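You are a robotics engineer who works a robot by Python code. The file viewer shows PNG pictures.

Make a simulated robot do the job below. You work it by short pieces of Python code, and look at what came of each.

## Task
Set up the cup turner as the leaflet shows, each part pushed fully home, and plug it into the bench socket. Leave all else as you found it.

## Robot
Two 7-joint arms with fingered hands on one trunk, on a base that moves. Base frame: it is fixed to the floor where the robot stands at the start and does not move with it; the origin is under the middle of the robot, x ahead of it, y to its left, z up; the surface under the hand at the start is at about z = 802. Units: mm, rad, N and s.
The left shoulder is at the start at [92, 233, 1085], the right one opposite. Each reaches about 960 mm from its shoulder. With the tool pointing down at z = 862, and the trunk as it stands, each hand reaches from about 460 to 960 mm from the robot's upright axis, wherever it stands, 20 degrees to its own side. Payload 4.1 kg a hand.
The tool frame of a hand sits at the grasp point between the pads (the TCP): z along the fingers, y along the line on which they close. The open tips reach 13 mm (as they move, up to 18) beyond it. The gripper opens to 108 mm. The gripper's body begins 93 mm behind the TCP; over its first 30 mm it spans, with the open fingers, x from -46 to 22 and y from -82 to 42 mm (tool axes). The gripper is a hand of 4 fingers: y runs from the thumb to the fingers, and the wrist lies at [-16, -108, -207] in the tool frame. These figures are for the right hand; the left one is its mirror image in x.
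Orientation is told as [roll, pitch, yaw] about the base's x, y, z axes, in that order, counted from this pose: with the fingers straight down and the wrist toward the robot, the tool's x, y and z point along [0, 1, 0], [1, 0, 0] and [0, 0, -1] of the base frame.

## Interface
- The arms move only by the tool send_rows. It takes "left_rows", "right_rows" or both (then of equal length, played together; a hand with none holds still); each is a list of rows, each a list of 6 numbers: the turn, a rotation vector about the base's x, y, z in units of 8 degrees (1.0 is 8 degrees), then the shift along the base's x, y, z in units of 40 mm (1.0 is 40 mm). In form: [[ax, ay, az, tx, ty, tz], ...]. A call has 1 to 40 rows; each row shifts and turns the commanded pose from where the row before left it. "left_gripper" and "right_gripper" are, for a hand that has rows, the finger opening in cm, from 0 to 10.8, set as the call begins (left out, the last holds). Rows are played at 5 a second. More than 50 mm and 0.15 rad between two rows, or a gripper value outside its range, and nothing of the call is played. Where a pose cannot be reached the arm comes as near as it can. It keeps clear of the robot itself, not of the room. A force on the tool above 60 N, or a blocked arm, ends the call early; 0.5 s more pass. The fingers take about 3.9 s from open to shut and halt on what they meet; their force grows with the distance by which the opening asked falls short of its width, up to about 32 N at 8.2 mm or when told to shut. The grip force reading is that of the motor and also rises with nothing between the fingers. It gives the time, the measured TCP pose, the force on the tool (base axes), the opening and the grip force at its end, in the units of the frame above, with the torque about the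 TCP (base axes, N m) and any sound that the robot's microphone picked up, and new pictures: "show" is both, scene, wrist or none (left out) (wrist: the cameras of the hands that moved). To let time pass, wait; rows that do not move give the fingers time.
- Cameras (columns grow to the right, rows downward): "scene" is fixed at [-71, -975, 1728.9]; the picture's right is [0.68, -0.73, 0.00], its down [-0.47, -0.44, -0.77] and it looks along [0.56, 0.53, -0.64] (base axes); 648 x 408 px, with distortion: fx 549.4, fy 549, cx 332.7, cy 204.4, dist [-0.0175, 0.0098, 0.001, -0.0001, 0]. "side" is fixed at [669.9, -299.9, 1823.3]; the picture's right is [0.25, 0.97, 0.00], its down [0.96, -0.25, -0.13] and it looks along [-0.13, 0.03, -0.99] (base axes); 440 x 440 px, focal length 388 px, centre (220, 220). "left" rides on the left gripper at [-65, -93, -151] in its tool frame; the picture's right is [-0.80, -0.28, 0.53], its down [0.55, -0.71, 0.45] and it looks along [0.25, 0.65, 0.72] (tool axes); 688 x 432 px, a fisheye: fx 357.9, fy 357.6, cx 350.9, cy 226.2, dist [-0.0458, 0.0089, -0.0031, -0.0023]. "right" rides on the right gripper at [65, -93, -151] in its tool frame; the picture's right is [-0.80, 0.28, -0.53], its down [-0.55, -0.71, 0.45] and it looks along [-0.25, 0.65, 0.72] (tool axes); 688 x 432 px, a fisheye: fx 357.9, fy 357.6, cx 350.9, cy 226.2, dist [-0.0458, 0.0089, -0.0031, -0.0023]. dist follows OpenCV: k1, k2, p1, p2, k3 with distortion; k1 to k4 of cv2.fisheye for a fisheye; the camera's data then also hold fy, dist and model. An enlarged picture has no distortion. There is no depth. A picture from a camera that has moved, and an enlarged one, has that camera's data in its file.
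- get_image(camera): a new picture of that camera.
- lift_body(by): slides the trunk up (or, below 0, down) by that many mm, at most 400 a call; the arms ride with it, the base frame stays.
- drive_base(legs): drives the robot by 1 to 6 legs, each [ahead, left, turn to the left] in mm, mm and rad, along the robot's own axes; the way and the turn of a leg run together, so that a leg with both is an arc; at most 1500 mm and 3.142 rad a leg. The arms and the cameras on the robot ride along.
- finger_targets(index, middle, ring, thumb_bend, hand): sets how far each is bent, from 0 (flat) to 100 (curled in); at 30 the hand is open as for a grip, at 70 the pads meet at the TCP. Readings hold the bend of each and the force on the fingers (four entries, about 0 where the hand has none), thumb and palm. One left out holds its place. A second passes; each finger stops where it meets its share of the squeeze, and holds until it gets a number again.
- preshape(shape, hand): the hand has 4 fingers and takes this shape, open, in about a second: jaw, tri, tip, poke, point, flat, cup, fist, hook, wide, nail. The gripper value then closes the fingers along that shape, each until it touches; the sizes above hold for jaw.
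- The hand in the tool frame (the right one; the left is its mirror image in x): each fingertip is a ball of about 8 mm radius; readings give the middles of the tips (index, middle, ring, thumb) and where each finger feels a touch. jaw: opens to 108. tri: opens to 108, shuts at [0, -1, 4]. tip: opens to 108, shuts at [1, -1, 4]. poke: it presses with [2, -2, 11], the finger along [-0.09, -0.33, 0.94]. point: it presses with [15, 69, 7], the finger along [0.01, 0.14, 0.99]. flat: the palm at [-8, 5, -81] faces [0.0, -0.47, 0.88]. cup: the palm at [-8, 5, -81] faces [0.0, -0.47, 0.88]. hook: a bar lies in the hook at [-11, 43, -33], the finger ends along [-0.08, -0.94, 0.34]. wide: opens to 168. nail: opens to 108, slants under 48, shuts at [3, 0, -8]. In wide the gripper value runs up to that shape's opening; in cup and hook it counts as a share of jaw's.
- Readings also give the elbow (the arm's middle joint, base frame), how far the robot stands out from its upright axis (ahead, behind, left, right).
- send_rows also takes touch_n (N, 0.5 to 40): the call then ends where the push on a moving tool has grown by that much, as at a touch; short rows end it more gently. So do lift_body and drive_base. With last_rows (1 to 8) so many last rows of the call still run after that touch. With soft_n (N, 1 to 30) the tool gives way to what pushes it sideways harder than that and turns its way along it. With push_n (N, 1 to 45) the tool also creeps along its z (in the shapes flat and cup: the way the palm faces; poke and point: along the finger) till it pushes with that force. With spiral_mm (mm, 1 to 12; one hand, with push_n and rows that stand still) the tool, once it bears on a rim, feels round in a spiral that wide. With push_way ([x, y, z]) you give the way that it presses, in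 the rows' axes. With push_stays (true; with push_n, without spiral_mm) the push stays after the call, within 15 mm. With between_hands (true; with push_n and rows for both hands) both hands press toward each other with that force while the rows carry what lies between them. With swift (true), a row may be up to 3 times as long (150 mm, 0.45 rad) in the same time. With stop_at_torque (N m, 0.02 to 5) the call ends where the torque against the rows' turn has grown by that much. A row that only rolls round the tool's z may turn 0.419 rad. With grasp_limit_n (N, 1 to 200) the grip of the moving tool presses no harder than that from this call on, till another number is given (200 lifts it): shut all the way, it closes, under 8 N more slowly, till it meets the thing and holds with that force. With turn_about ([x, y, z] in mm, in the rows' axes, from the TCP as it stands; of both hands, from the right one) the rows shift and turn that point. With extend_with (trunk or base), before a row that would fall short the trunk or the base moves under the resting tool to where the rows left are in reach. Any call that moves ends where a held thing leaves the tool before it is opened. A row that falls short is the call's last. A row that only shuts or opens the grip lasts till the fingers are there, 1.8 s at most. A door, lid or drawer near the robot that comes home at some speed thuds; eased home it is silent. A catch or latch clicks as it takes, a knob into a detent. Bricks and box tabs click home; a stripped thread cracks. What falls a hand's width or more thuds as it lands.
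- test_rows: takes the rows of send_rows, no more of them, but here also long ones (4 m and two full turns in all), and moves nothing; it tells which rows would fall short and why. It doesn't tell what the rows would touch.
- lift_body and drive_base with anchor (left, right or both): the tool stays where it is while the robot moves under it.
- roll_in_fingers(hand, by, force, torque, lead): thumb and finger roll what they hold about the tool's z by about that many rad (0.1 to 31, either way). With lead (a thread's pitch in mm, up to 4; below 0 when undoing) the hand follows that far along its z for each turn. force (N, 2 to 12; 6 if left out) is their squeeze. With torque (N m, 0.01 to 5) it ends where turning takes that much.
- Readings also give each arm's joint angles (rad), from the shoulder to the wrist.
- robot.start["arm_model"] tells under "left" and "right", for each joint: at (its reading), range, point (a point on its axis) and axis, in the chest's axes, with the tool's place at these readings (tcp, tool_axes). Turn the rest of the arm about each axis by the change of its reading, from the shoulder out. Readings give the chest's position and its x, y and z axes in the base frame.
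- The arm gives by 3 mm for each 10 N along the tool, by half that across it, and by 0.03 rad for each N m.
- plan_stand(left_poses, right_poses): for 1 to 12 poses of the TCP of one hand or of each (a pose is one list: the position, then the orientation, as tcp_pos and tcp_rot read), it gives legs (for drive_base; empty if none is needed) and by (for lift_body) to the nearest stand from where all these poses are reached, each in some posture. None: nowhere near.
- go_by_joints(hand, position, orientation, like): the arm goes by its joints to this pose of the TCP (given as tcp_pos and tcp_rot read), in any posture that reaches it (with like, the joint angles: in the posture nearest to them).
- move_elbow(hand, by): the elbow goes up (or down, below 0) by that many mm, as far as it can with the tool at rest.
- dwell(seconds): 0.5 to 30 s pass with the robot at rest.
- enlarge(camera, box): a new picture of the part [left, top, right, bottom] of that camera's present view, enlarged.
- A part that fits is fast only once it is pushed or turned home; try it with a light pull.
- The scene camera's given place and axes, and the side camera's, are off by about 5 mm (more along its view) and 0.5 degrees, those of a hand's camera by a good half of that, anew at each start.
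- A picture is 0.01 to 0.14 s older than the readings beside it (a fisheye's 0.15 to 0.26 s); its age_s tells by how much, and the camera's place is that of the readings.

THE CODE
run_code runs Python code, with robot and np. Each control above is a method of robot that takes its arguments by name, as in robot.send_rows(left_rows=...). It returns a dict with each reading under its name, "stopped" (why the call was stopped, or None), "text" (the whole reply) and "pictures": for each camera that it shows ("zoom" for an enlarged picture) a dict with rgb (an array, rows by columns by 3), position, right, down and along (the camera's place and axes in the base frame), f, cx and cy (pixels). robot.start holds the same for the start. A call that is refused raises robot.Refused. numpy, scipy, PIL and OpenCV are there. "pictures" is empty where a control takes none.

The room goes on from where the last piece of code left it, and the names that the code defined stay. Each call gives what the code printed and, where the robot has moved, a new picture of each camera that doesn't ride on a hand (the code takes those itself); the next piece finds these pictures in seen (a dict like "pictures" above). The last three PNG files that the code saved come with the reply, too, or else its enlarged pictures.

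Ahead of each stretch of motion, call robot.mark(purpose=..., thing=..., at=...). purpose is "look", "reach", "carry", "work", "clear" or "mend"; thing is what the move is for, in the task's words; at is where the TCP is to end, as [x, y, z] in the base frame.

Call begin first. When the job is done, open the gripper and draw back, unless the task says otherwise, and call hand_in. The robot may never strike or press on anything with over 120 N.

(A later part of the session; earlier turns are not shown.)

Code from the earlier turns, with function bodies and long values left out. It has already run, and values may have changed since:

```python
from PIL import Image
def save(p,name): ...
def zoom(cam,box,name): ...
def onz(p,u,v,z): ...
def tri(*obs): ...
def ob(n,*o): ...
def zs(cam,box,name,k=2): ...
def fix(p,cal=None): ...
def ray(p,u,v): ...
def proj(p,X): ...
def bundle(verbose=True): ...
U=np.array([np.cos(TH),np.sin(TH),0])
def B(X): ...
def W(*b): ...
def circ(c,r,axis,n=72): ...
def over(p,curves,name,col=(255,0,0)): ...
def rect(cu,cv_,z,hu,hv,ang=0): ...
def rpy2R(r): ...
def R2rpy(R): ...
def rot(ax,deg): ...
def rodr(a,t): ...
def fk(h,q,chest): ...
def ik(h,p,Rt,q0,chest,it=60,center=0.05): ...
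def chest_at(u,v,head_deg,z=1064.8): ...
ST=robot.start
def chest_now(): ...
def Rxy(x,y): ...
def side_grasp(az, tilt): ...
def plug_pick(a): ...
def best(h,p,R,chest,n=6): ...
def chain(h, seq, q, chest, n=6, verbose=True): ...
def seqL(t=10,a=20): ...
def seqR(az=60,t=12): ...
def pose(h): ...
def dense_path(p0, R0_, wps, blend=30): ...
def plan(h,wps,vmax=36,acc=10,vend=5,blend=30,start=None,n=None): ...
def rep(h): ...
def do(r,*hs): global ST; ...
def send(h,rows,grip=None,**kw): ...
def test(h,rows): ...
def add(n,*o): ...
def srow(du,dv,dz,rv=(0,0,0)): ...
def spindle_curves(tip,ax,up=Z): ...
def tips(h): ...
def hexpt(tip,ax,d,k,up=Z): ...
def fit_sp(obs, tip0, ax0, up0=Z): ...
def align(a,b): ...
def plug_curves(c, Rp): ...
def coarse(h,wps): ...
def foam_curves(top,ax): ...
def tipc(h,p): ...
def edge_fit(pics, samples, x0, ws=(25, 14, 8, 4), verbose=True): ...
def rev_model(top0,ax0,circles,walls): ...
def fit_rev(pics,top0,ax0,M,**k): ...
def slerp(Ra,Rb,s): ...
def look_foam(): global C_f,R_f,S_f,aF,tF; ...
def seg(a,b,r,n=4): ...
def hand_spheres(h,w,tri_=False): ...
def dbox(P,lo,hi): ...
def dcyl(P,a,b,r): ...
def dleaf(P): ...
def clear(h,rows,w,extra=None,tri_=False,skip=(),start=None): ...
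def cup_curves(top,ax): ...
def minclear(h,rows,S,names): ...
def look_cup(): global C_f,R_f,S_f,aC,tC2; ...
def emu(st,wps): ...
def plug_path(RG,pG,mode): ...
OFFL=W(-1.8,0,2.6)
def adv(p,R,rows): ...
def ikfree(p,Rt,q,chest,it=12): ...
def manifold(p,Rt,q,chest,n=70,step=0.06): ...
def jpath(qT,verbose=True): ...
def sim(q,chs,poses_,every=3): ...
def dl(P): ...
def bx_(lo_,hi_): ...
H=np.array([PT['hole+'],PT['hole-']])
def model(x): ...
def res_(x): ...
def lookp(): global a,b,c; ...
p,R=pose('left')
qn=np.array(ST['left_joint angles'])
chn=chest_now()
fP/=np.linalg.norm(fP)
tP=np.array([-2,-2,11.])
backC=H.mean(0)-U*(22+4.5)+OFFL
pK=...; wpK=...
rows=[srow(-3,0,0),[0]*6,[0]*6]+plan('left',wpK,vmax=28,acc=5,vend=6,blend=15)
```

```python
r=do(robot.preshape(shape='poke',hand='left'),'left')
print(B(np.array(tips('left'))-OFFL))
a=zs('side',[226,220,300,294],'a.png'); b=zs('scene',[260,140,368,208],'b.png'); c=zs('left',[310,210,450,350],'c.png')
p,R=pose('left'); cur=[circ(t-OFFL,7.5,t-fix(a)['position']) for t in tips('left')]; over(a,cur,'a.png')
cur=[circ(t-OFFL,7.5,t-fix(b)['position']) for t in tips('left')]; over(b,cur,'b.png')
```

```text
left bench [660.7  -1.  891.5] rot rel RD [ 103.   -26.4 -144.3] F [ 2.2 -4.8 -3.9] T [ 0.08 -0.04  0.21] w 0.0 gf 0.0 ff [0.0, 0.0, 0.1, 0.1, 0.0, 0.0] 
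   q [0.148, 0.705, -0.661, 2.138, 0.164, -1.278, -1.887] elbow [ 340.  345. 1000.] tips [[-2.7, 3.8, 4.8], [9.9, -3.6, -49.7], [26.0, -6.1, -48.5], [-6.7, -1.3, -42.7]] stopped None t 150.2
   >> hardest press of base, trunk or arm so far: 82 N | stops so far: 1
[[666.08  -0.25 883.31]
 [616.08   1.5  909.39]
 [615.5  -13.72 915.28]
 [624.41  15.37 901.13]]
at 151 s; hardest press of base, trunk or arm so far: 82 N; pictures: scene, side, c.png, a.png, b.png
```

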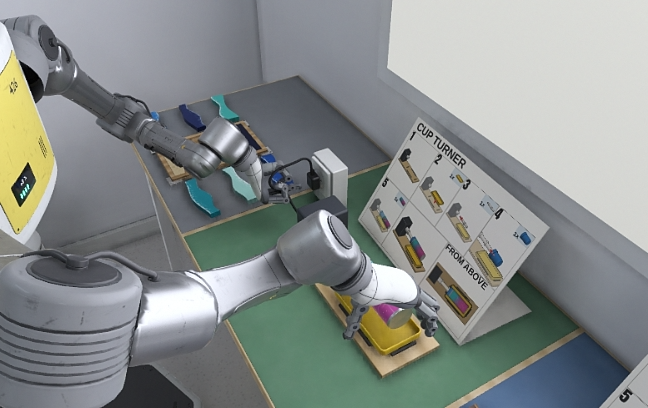

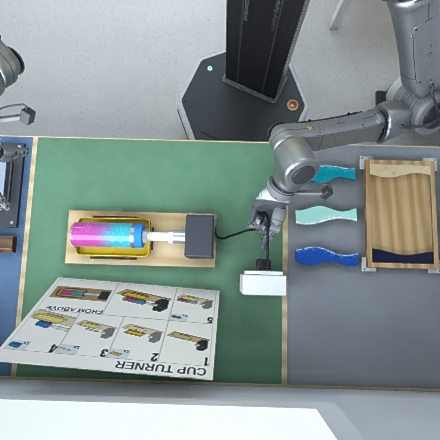

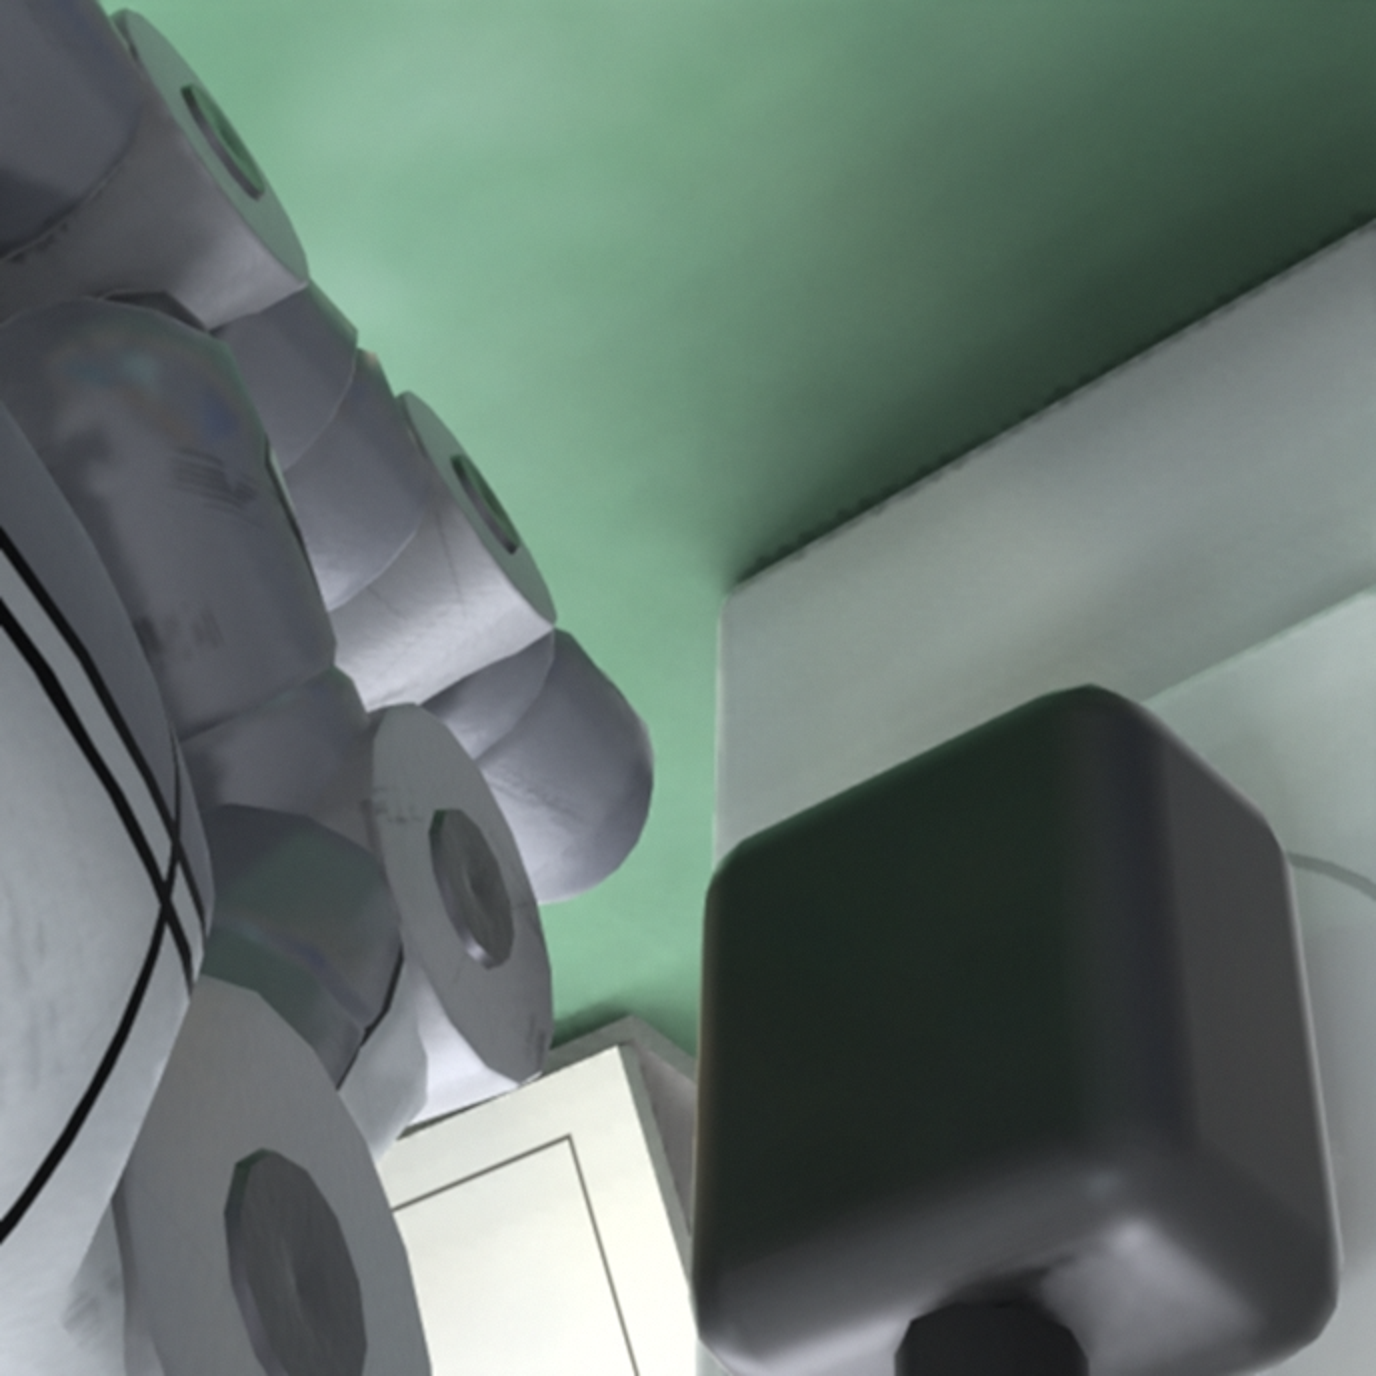

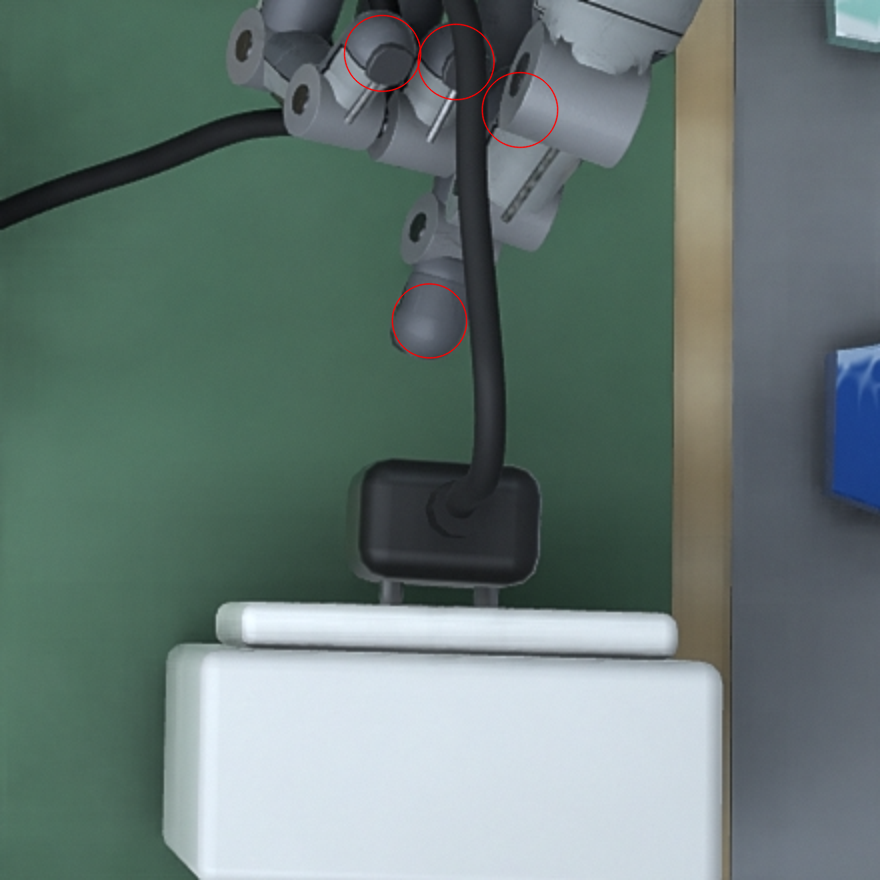

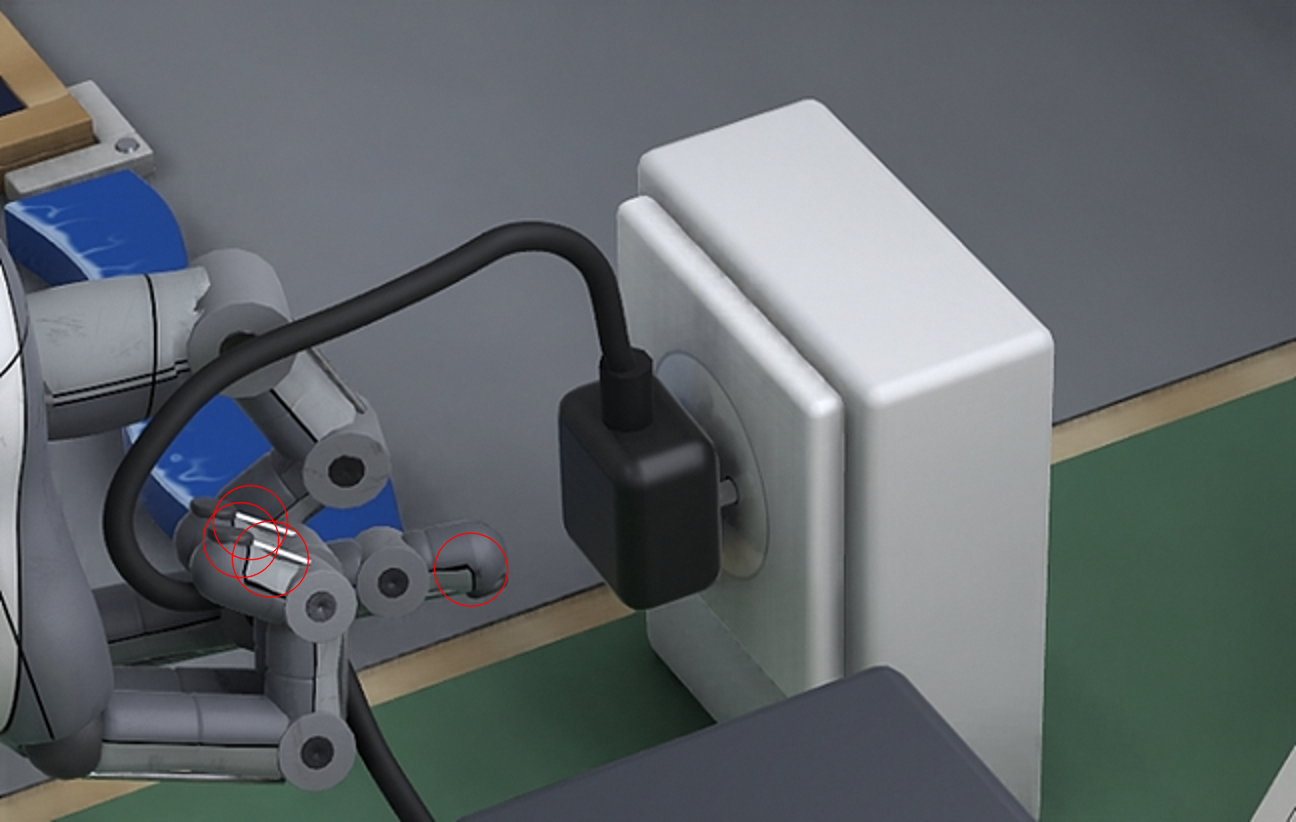

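```python
p,R=pose('left')
robot.mark(purpose='work',thing='plug',at=list(map(float,p+W(25.5,2,3.5))))
rows=plan('left',[(p+W(20,2,3.5),R)],vmax=9,acc=5,vend=3)
r=send('left',rows)
print(B(np.array(tips('left'))-OFFL))
a=zs('side',[240,236,286,282],'a.png'); b=zs('scene',[270,150,342,200],'b.png'); c=zs('left',[330,230,450,350],'c.png')
```

```text
left bench [679.5   0.9 894. ] rot rel RD [ 103.3  -26.1 -144.2] F [-0.3 -4.9 -4.7] T [ 0.17 -0.14  0.2 ] w 0.0 gf 0.1 ff [0.0, 0.1, 0.0, 0.0, 0.0, 0.1] 
   q [0.178, 0.719, -0.649, 2.103, 0.199, -1.26, -1.897] elbow [ 353.  346. 1003.] tips [[-3.7, 0.0, 2.7], [10.5, -2.5, -49.9], [27.3, -7.8, -59.9], [-6.5, -4.2, -43.9]] stopped None t 152.4
   >> left joints allow a turn about the tool's z of: [2.269, -4.538] | hardest press of base, trunk or arm so far: 82 N | stops so far: 1
[[684.4    3.8  889.71]
 [634.15   2.59 910.89]
 [623.99 -10.28 922.78]
 [642.98  17.81 906.59]]
at 152 s; hardest press of base, trunk or arm so far: 82 N; pictures: scene, side, a.png, b.png, c.png
```

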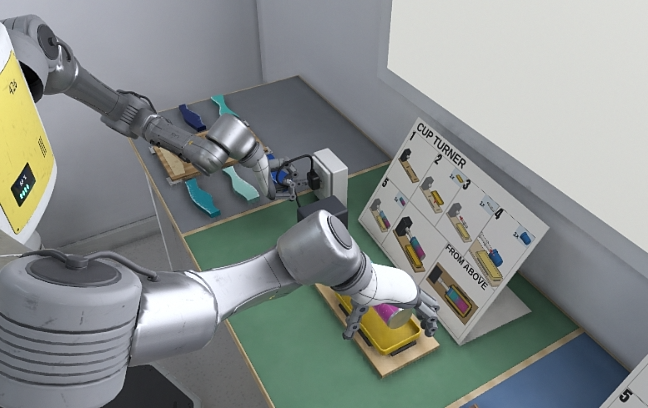

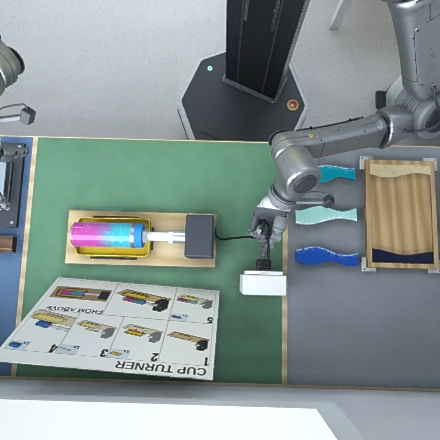

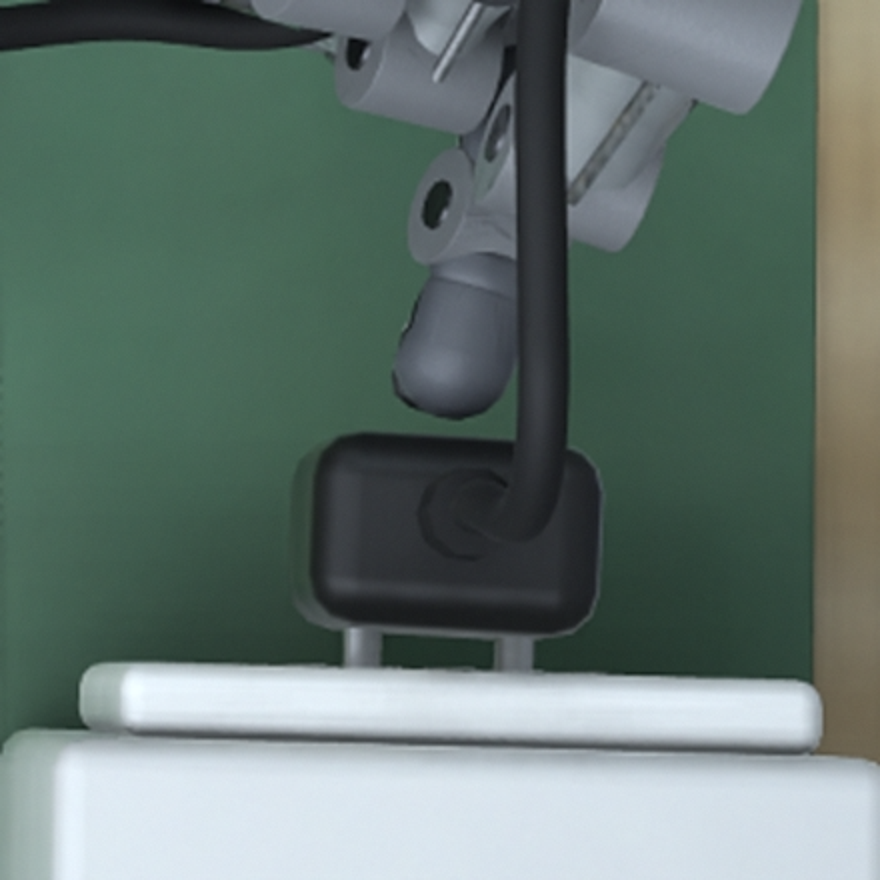

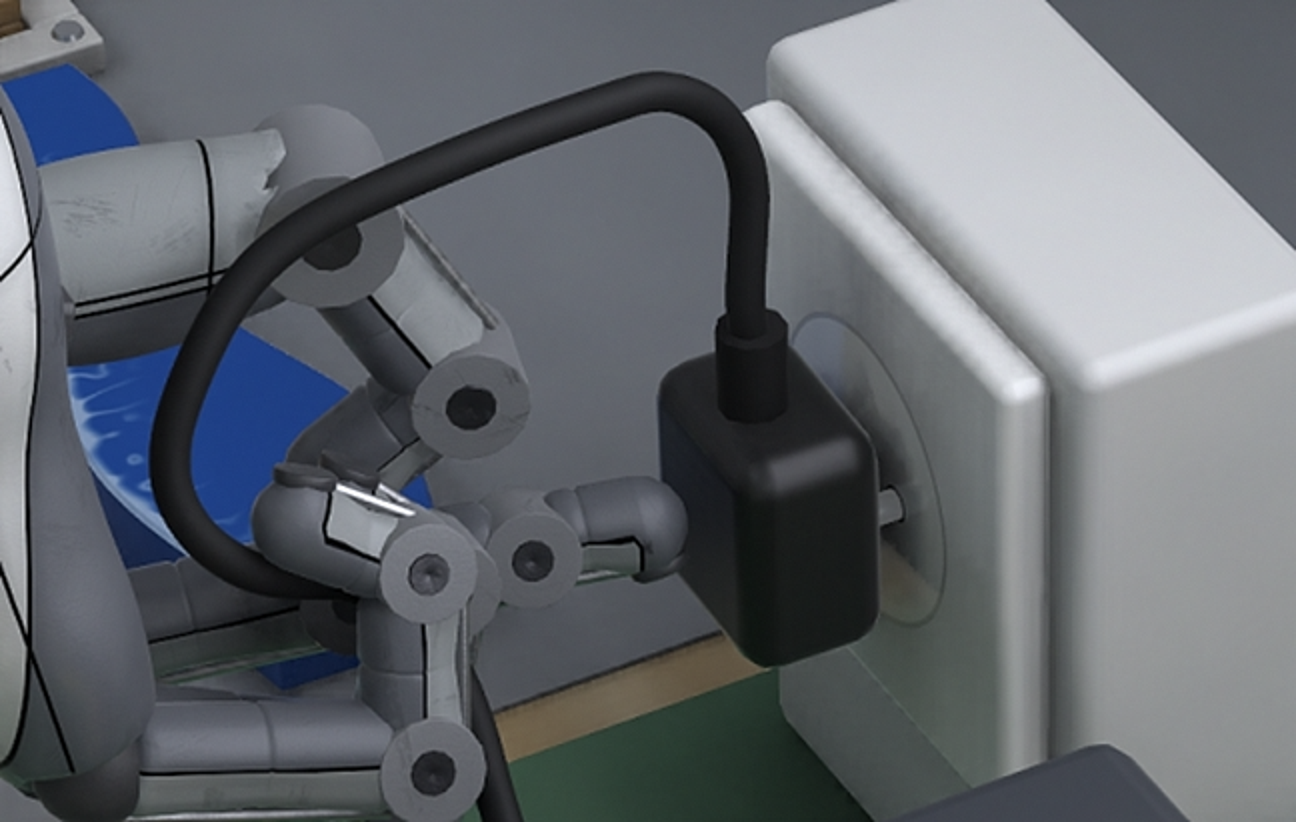

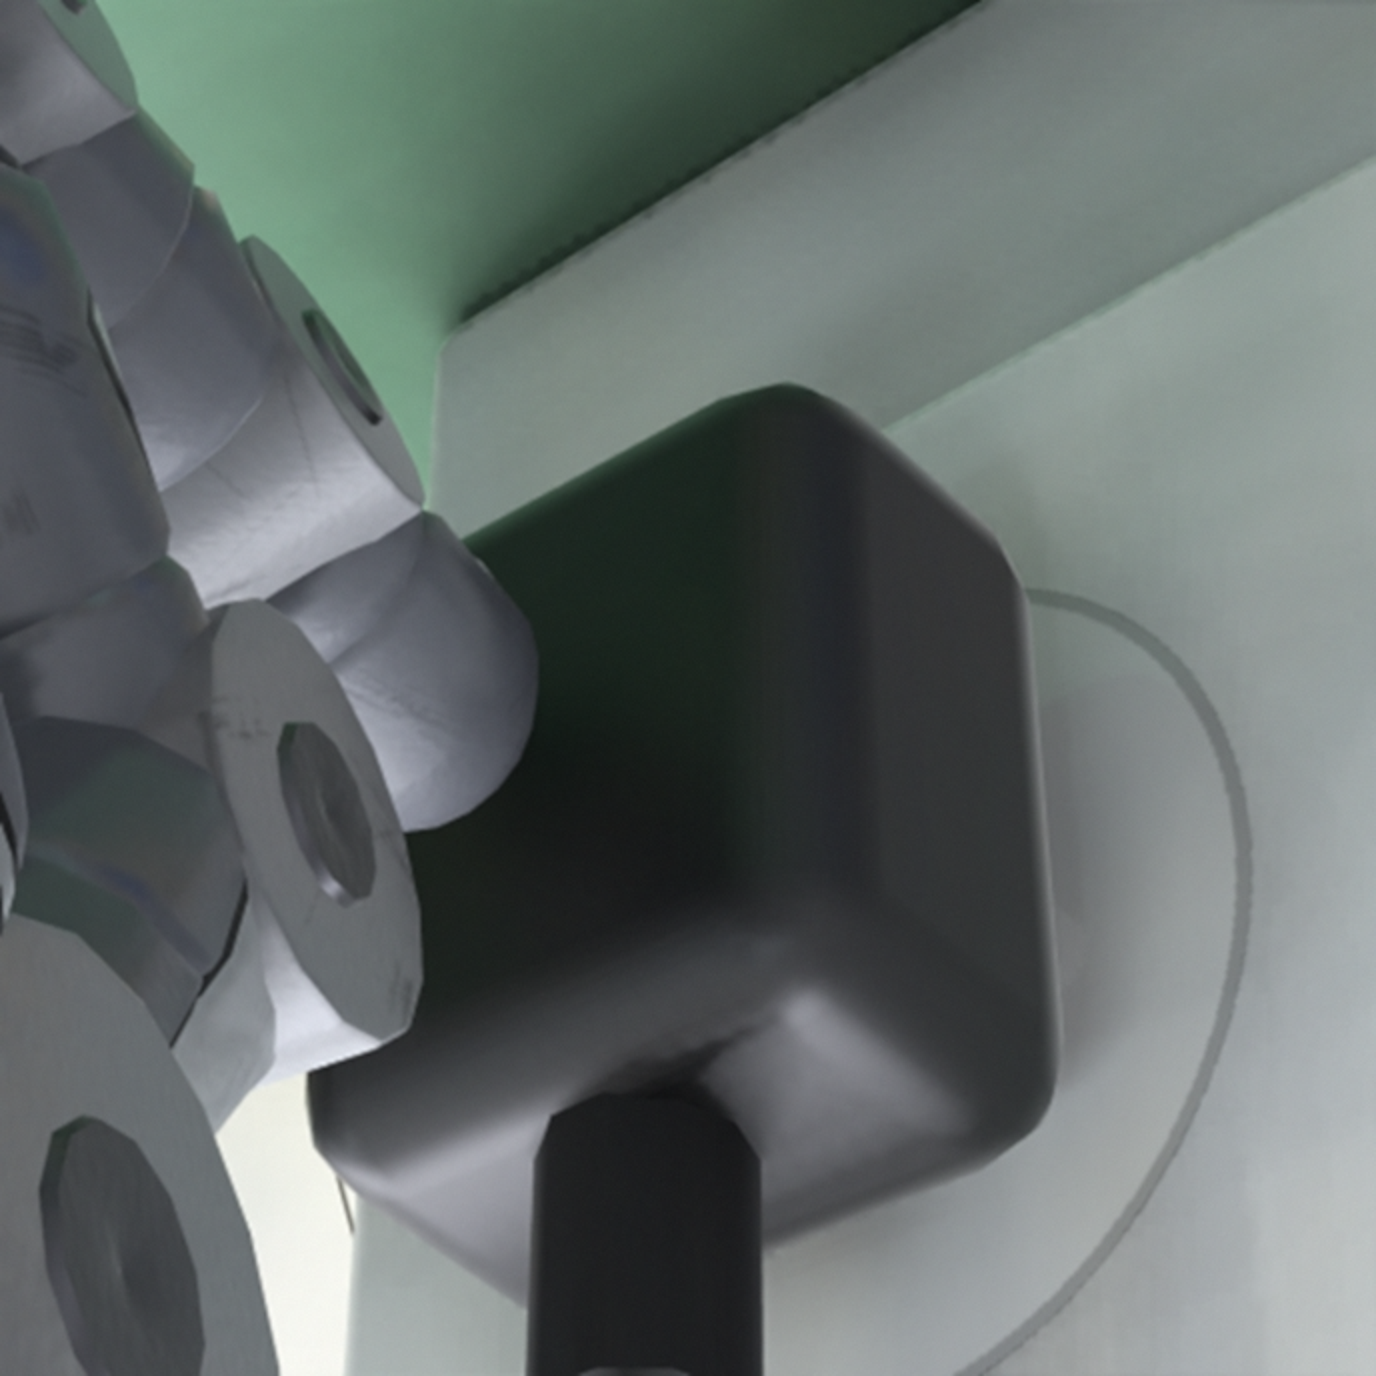

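```python
rows=[srow(2,-1.3,-1.6)]+[srow(3,-0.2,0)]*4+[srow(2.5,-0.2,0)]*5+[[0]*6]
r=send('left',rows,touch_n=34)
print(B(np.array(tips('left'))-OFFL))
a=zs('side',[240,236,286,282],'a.png'); b=zs('scene',[270,150,342,200],'b.png'); c=zs('left',[330,230,450,350],'c.png')
```

```text
left bench [688.1  -2.4 890.1] rot rel RD [ 101.8  -26.  -145.3] F [-5.5 -1.2 -1.8] T [0.07 0.03 0.08] w 0.0 gf 0.1 ff [4.5, 0.0, 0.0, 0.1, 0.0, 0.0] 
   q [0.202, 0.712, -0.644, 2.073, 0.237, -1.264, -1.909] elbow [ 362.  341. 1007.] tips [[-1.7, 3.3, 3.6], [8.5, -4.0, -50.5], [27.3, -7.8, -59.9], [-6.5, -4.2, -43.9]] stopped stopped in row 11 (left hand): the force on the tool changed by as much as was asked; the commanded pose now lies on the row's line, as far along as the tool got t 155.1
   >> left_touch: [[-5.3, 6.5, 12.3], -, -, -] | left joints allow a turn about the tool's z of: [2.269, -4.538] | heard: snap | hardest press of base, trunk or arm so far: 82 N | stops so far: 1 | stopped in row 11 (left hand): the force on the tool changed by as much as was asked; the commanded pose now lies on the row's line, as far along as the tool got
[[692.26  -2.16 882.93]
 [643.4    1.71 909.03]
 [633.16 -13.48 920.02]
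 [651.88  14.61 903.52]]
at 155 s; hardest press of base, trunk or arm so far: 82 N; pictures: scene, side, a.png, b.png, c.png
```

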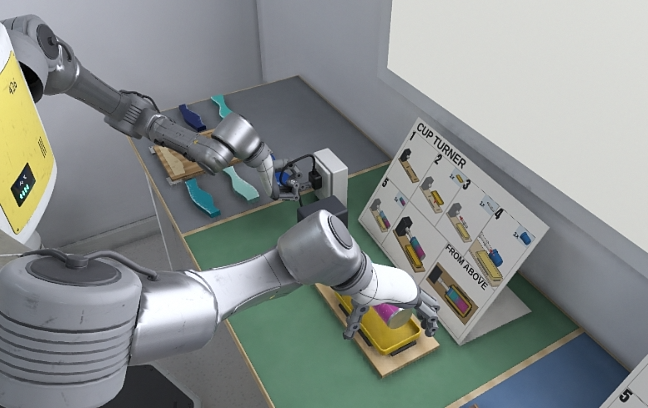

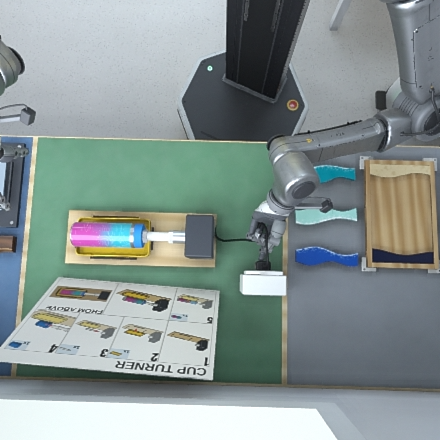

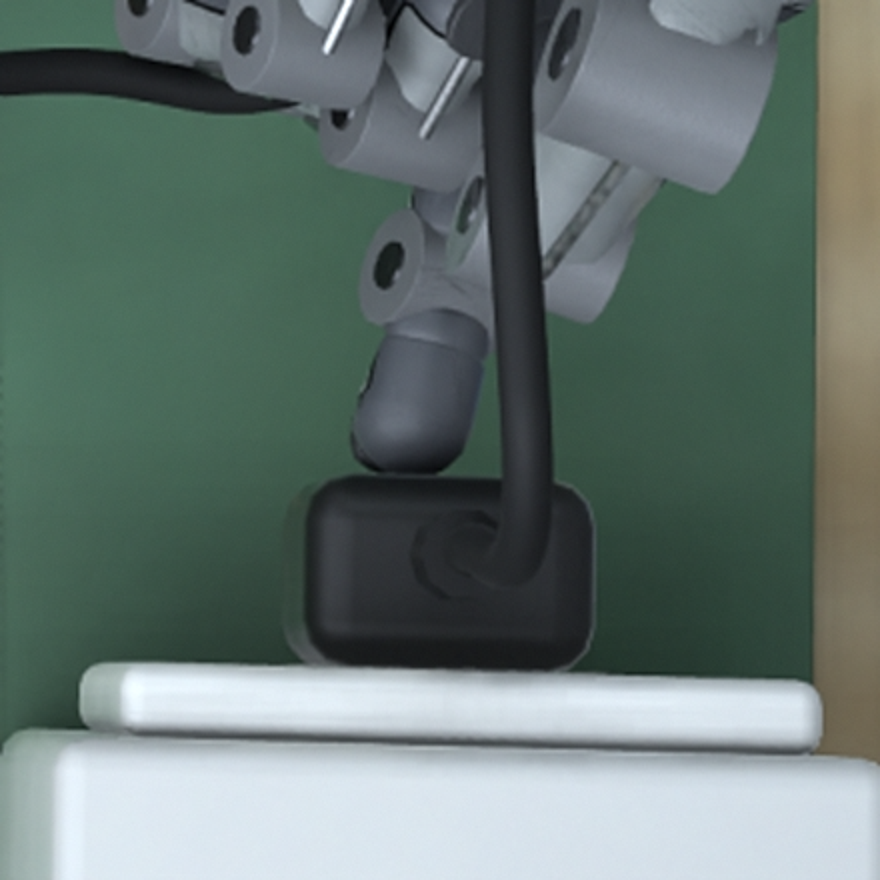

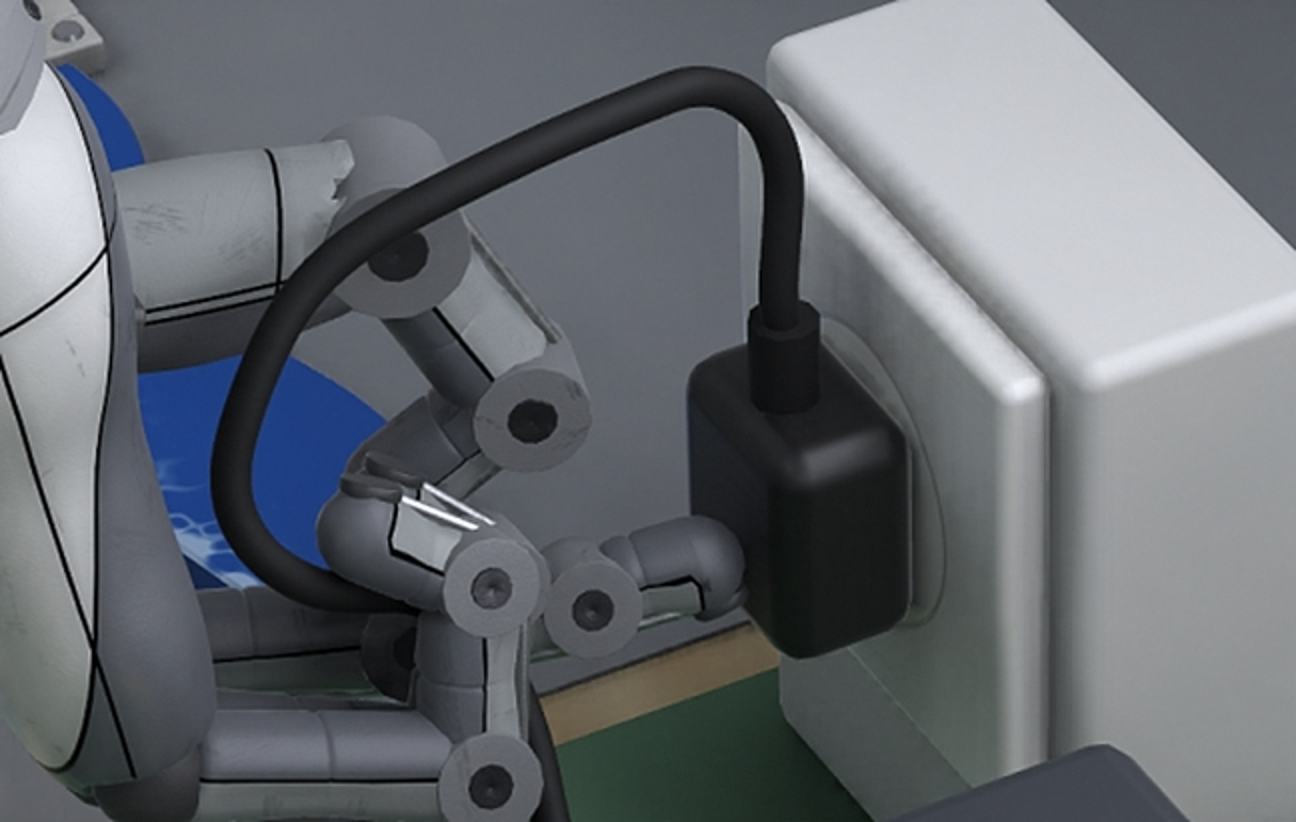

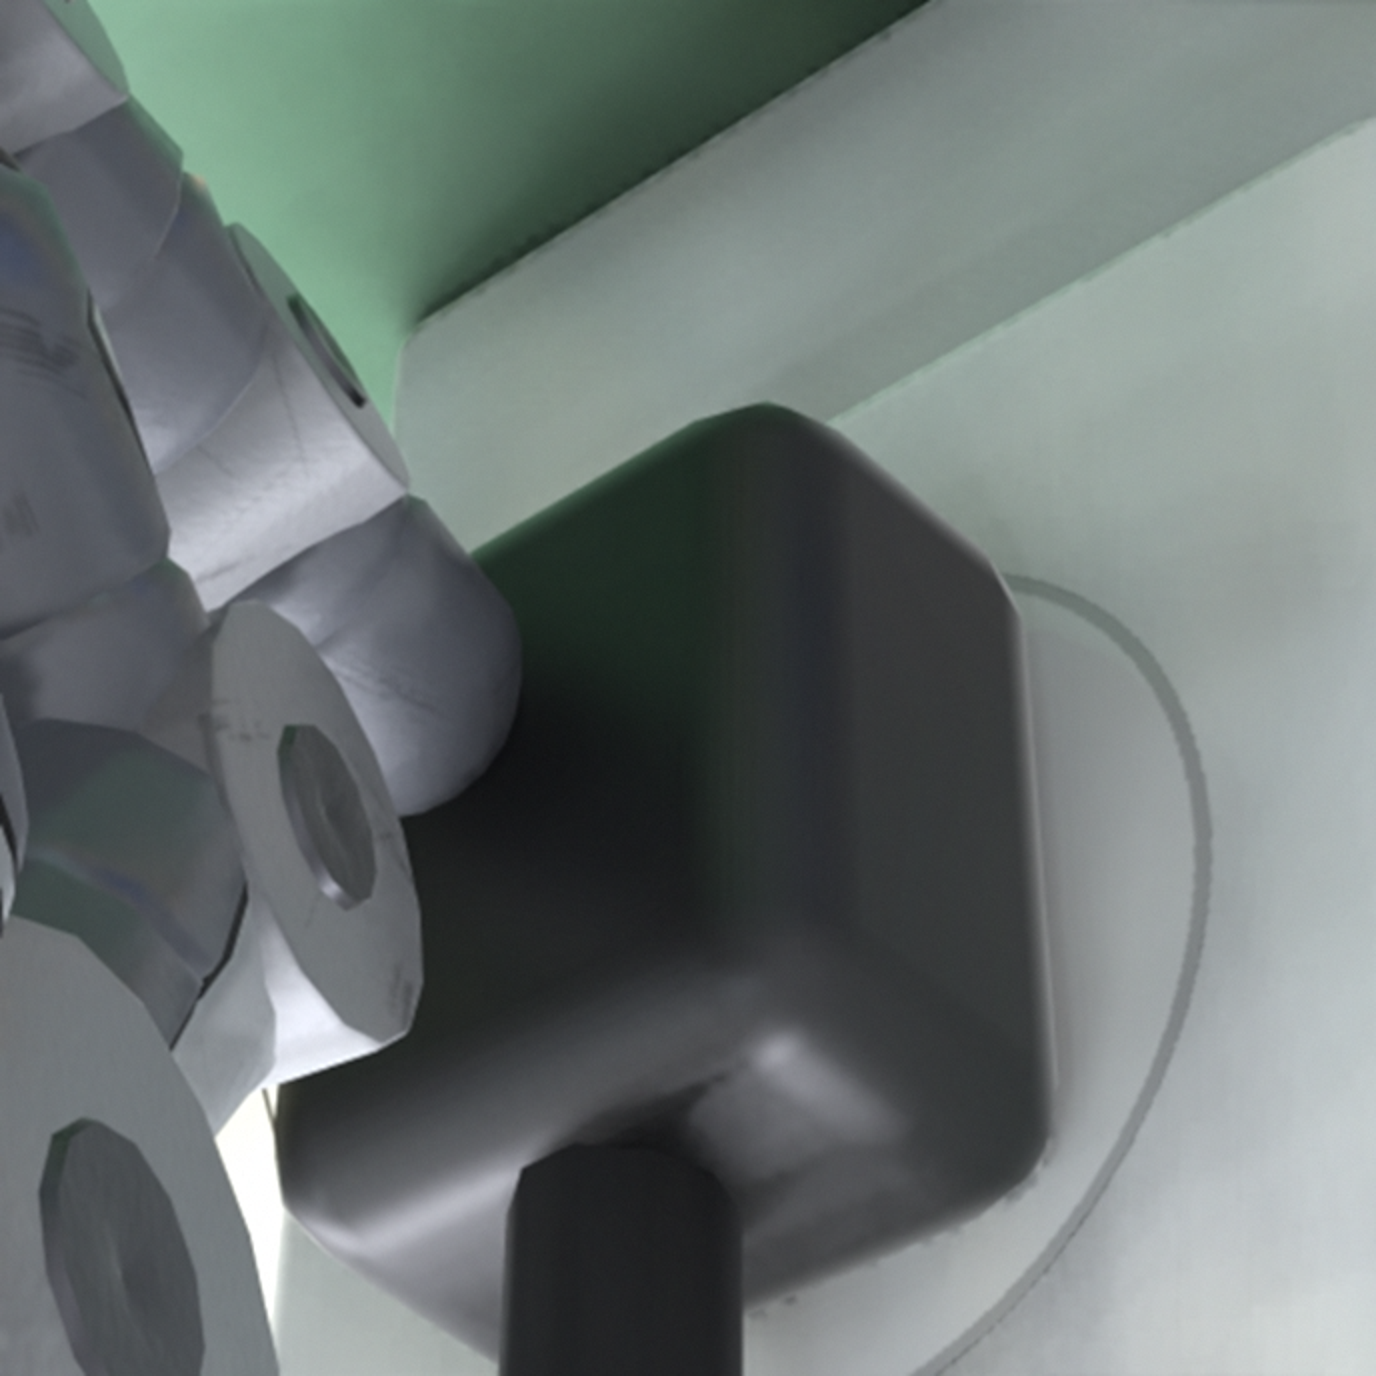

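```python
p,R=pose('left')
robot.mark(purpose='clear',thing='plug',at=list(map(float,p+W(-20,-2,0))))
r=send('left',plan('left',[(p+W(-20,-2,0),R)],vmax=9,acc=5,vend=4))
r=do(robot.finger_targets(hand='left',index=45,middle=66,thumb_bend=45),'left')
print(B(np.array(tips('left'))-OFFL))
a=zs('side',[212,206,300,294],'a.png'); b=zs('scene',[250,140,358,220],'b.png'); c=zs('left',[280,180,450,350],'c.png')
```

```text
left bench [670.7  -2.4 891.3] rot rel RD [ 102.1  -25.8 -145. ] F [ 0.8  0.6 -2. ] T [0.04 0.02 0.04] w 0.0 gf 0.0 ff [0.0, 0.1, 0.1, 0.0, 0.1, 0.0] 
   q [0.176, 0.709, -0.66, 2.115, 0.199, -1.285, -1.89] elbow [ 350.  342. 1002.] tips [[-3.2, -0.7, 2.6], [9.7, -3.8, -50.9], [26.6, -7.6, -58.0], [-6.5, -4.2, -43.9]] stopped None t 156.4
   >> left joints allow a turn about the tool's z of: [2.269, -4.189] | hardest press of base, trunk or arm so far: 82 N | stops so far: 1
left bench [670.6  -2.5 891.6] rot rel RD [ 102.2  -26.1 -144.9] F [ 0.3 -0.6 -0.2] T [ 0.   -0.01  0.03] w 35.2 gf 0.0 ff [0.1, 0.1, 0.0, 0.0, 0.1, 0.0] 
   q [0.176, 0.709, -0.66, 2.115, 0.199, -1.283, -1.89] elbow [ 351.  344. 1004.] tips [[-7.1, 21.5, 7.5], [12.3, -0.8, -30.9], [26.8, -6.7, -59.7], [1.3, -26.4, -7.9]] stopped None t 157.7
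   >> left_mean force: [0.45, -0.44, -0.35] | right_mean force: [0.03, 0.09, -0.18] | hardest press of base, trunk or arm so far: 82 N | stops so far: 1
[[672.92  -1.27 865.19]
 [642.23  -7.16 902.22]
 [615.44 -13.44 920.03]
 [674.14   2.69 916.03]]
at 158 s; hardest press of base, trunk or arm so far: 82 N; pictures: scene, side, a.png, b.png, c.png
```

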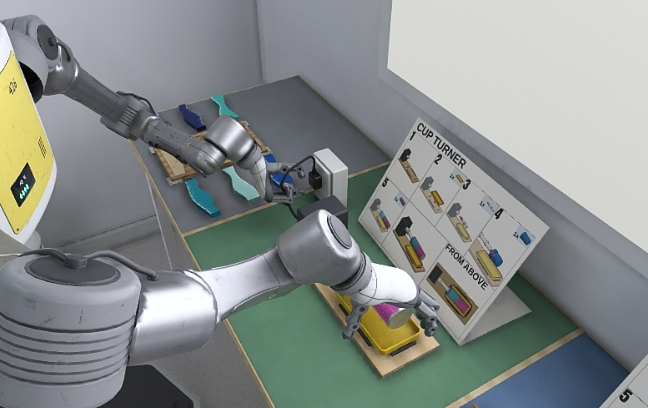

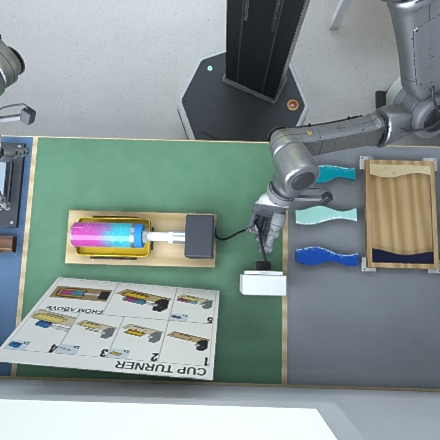

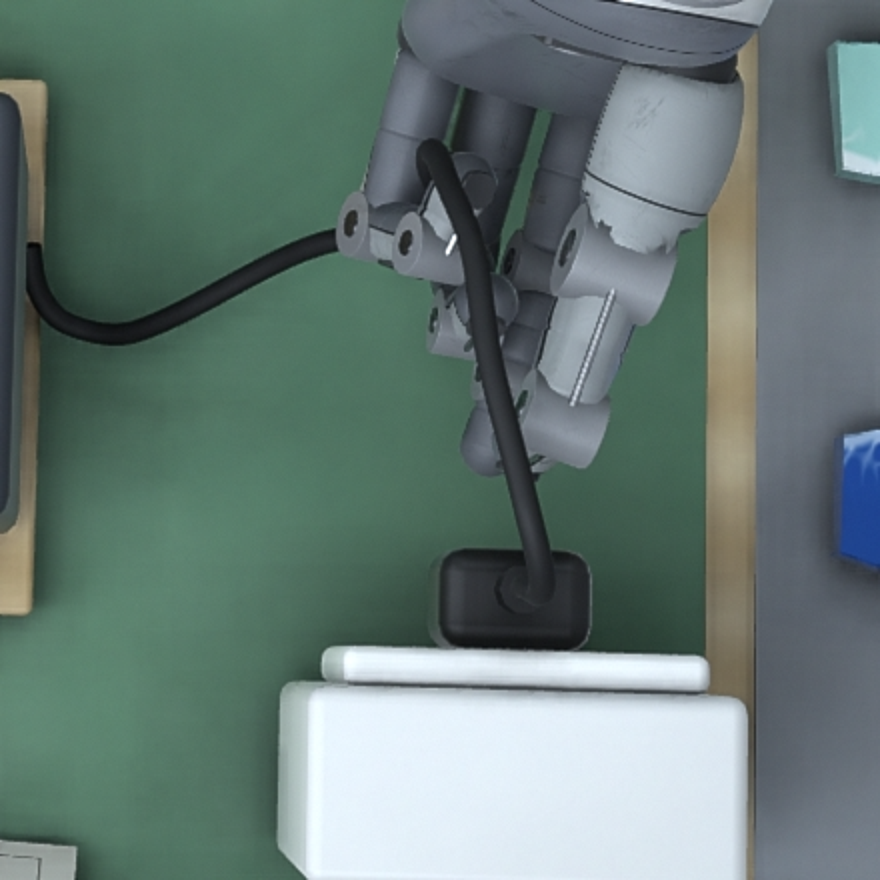

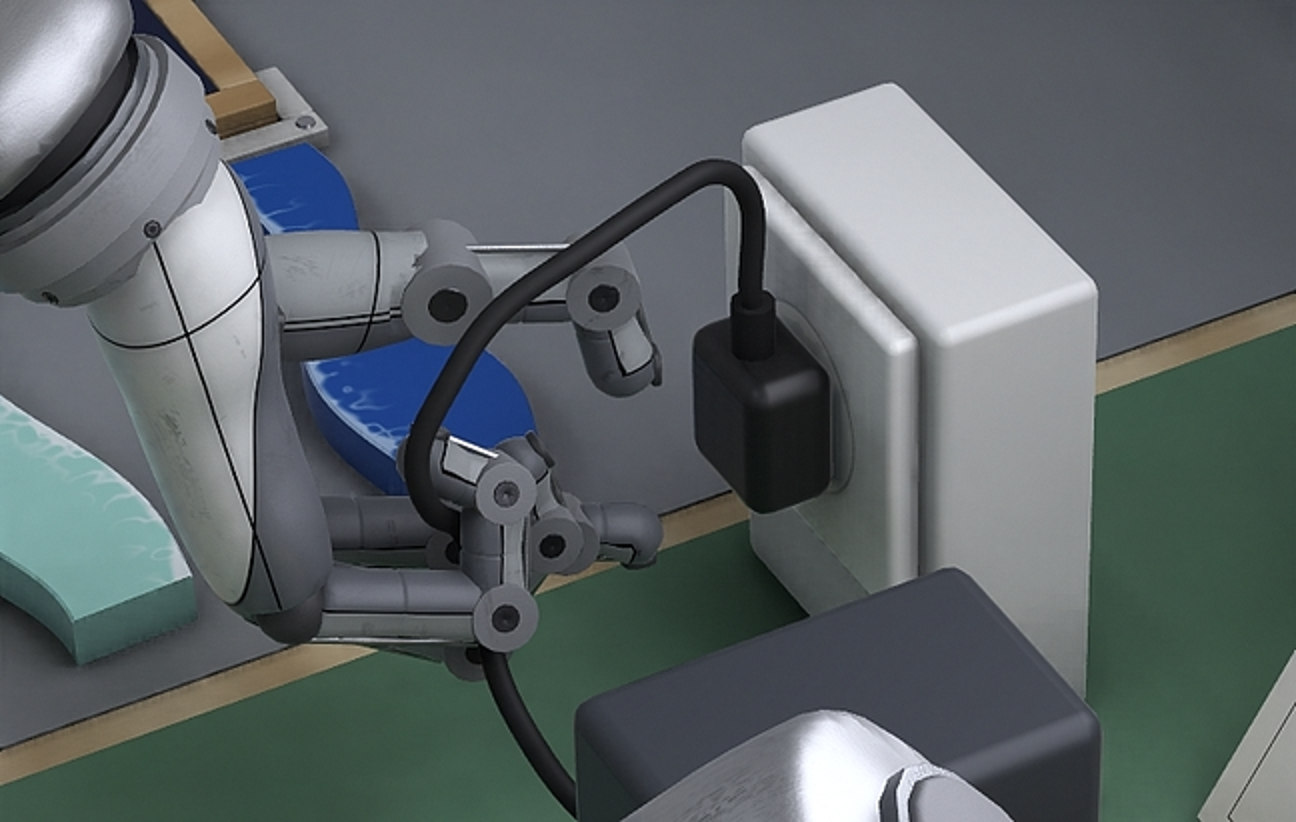

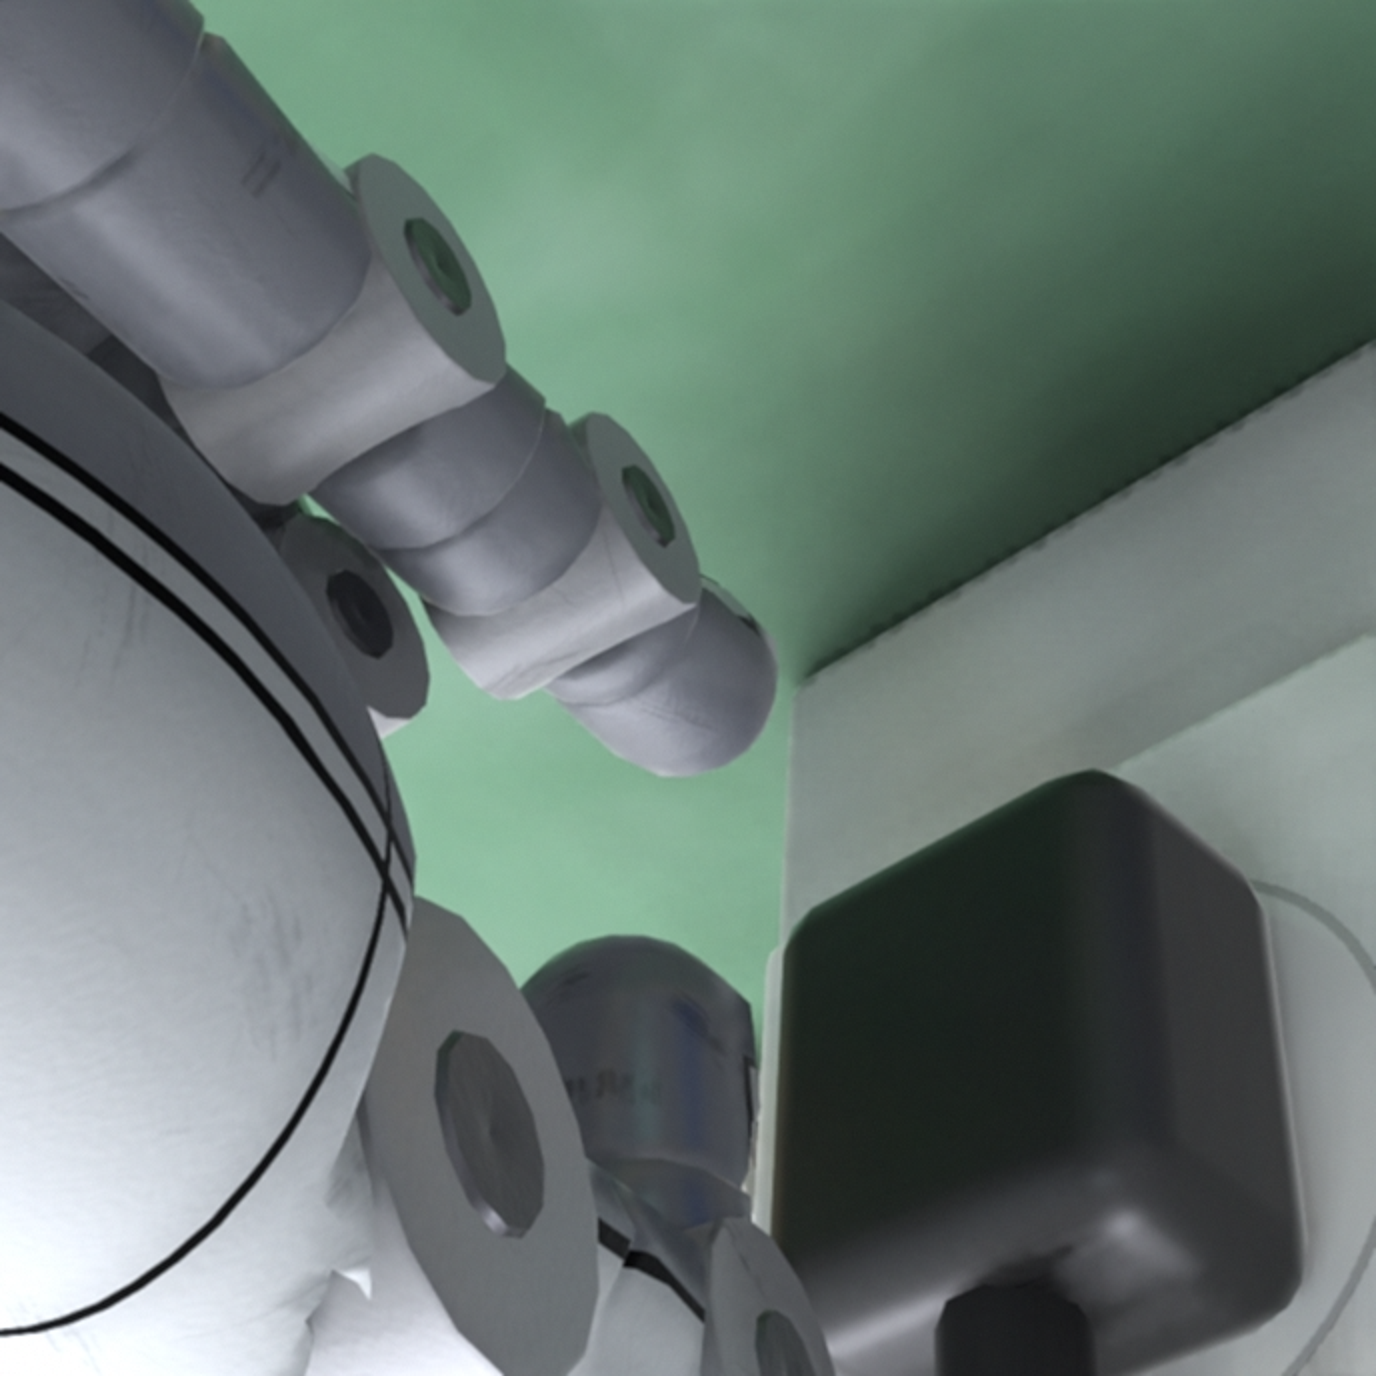

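```python
print(r['left_bend'])
def bright(pc,name,g=0.6): Image.fromarray((255*(pc['rgb']/255.)**g).astype(np.uint8)).save(name)
a=zs('side',[238,208,278,248],'a.png'); b=zs('scene',[266,176,311,212],'b.png'); c=robot.get_image(camera='left')['pictures']['left']
bright(a,'a.png'); bright(b,'b.png'); bright(c,'c.png')
```

```text
[54.0, 83.0, 95.0, 35.0]
at 158 s; hardest press of base, trunk or arm so far: 82 N; pictures: a.png, b.png, c.png
```

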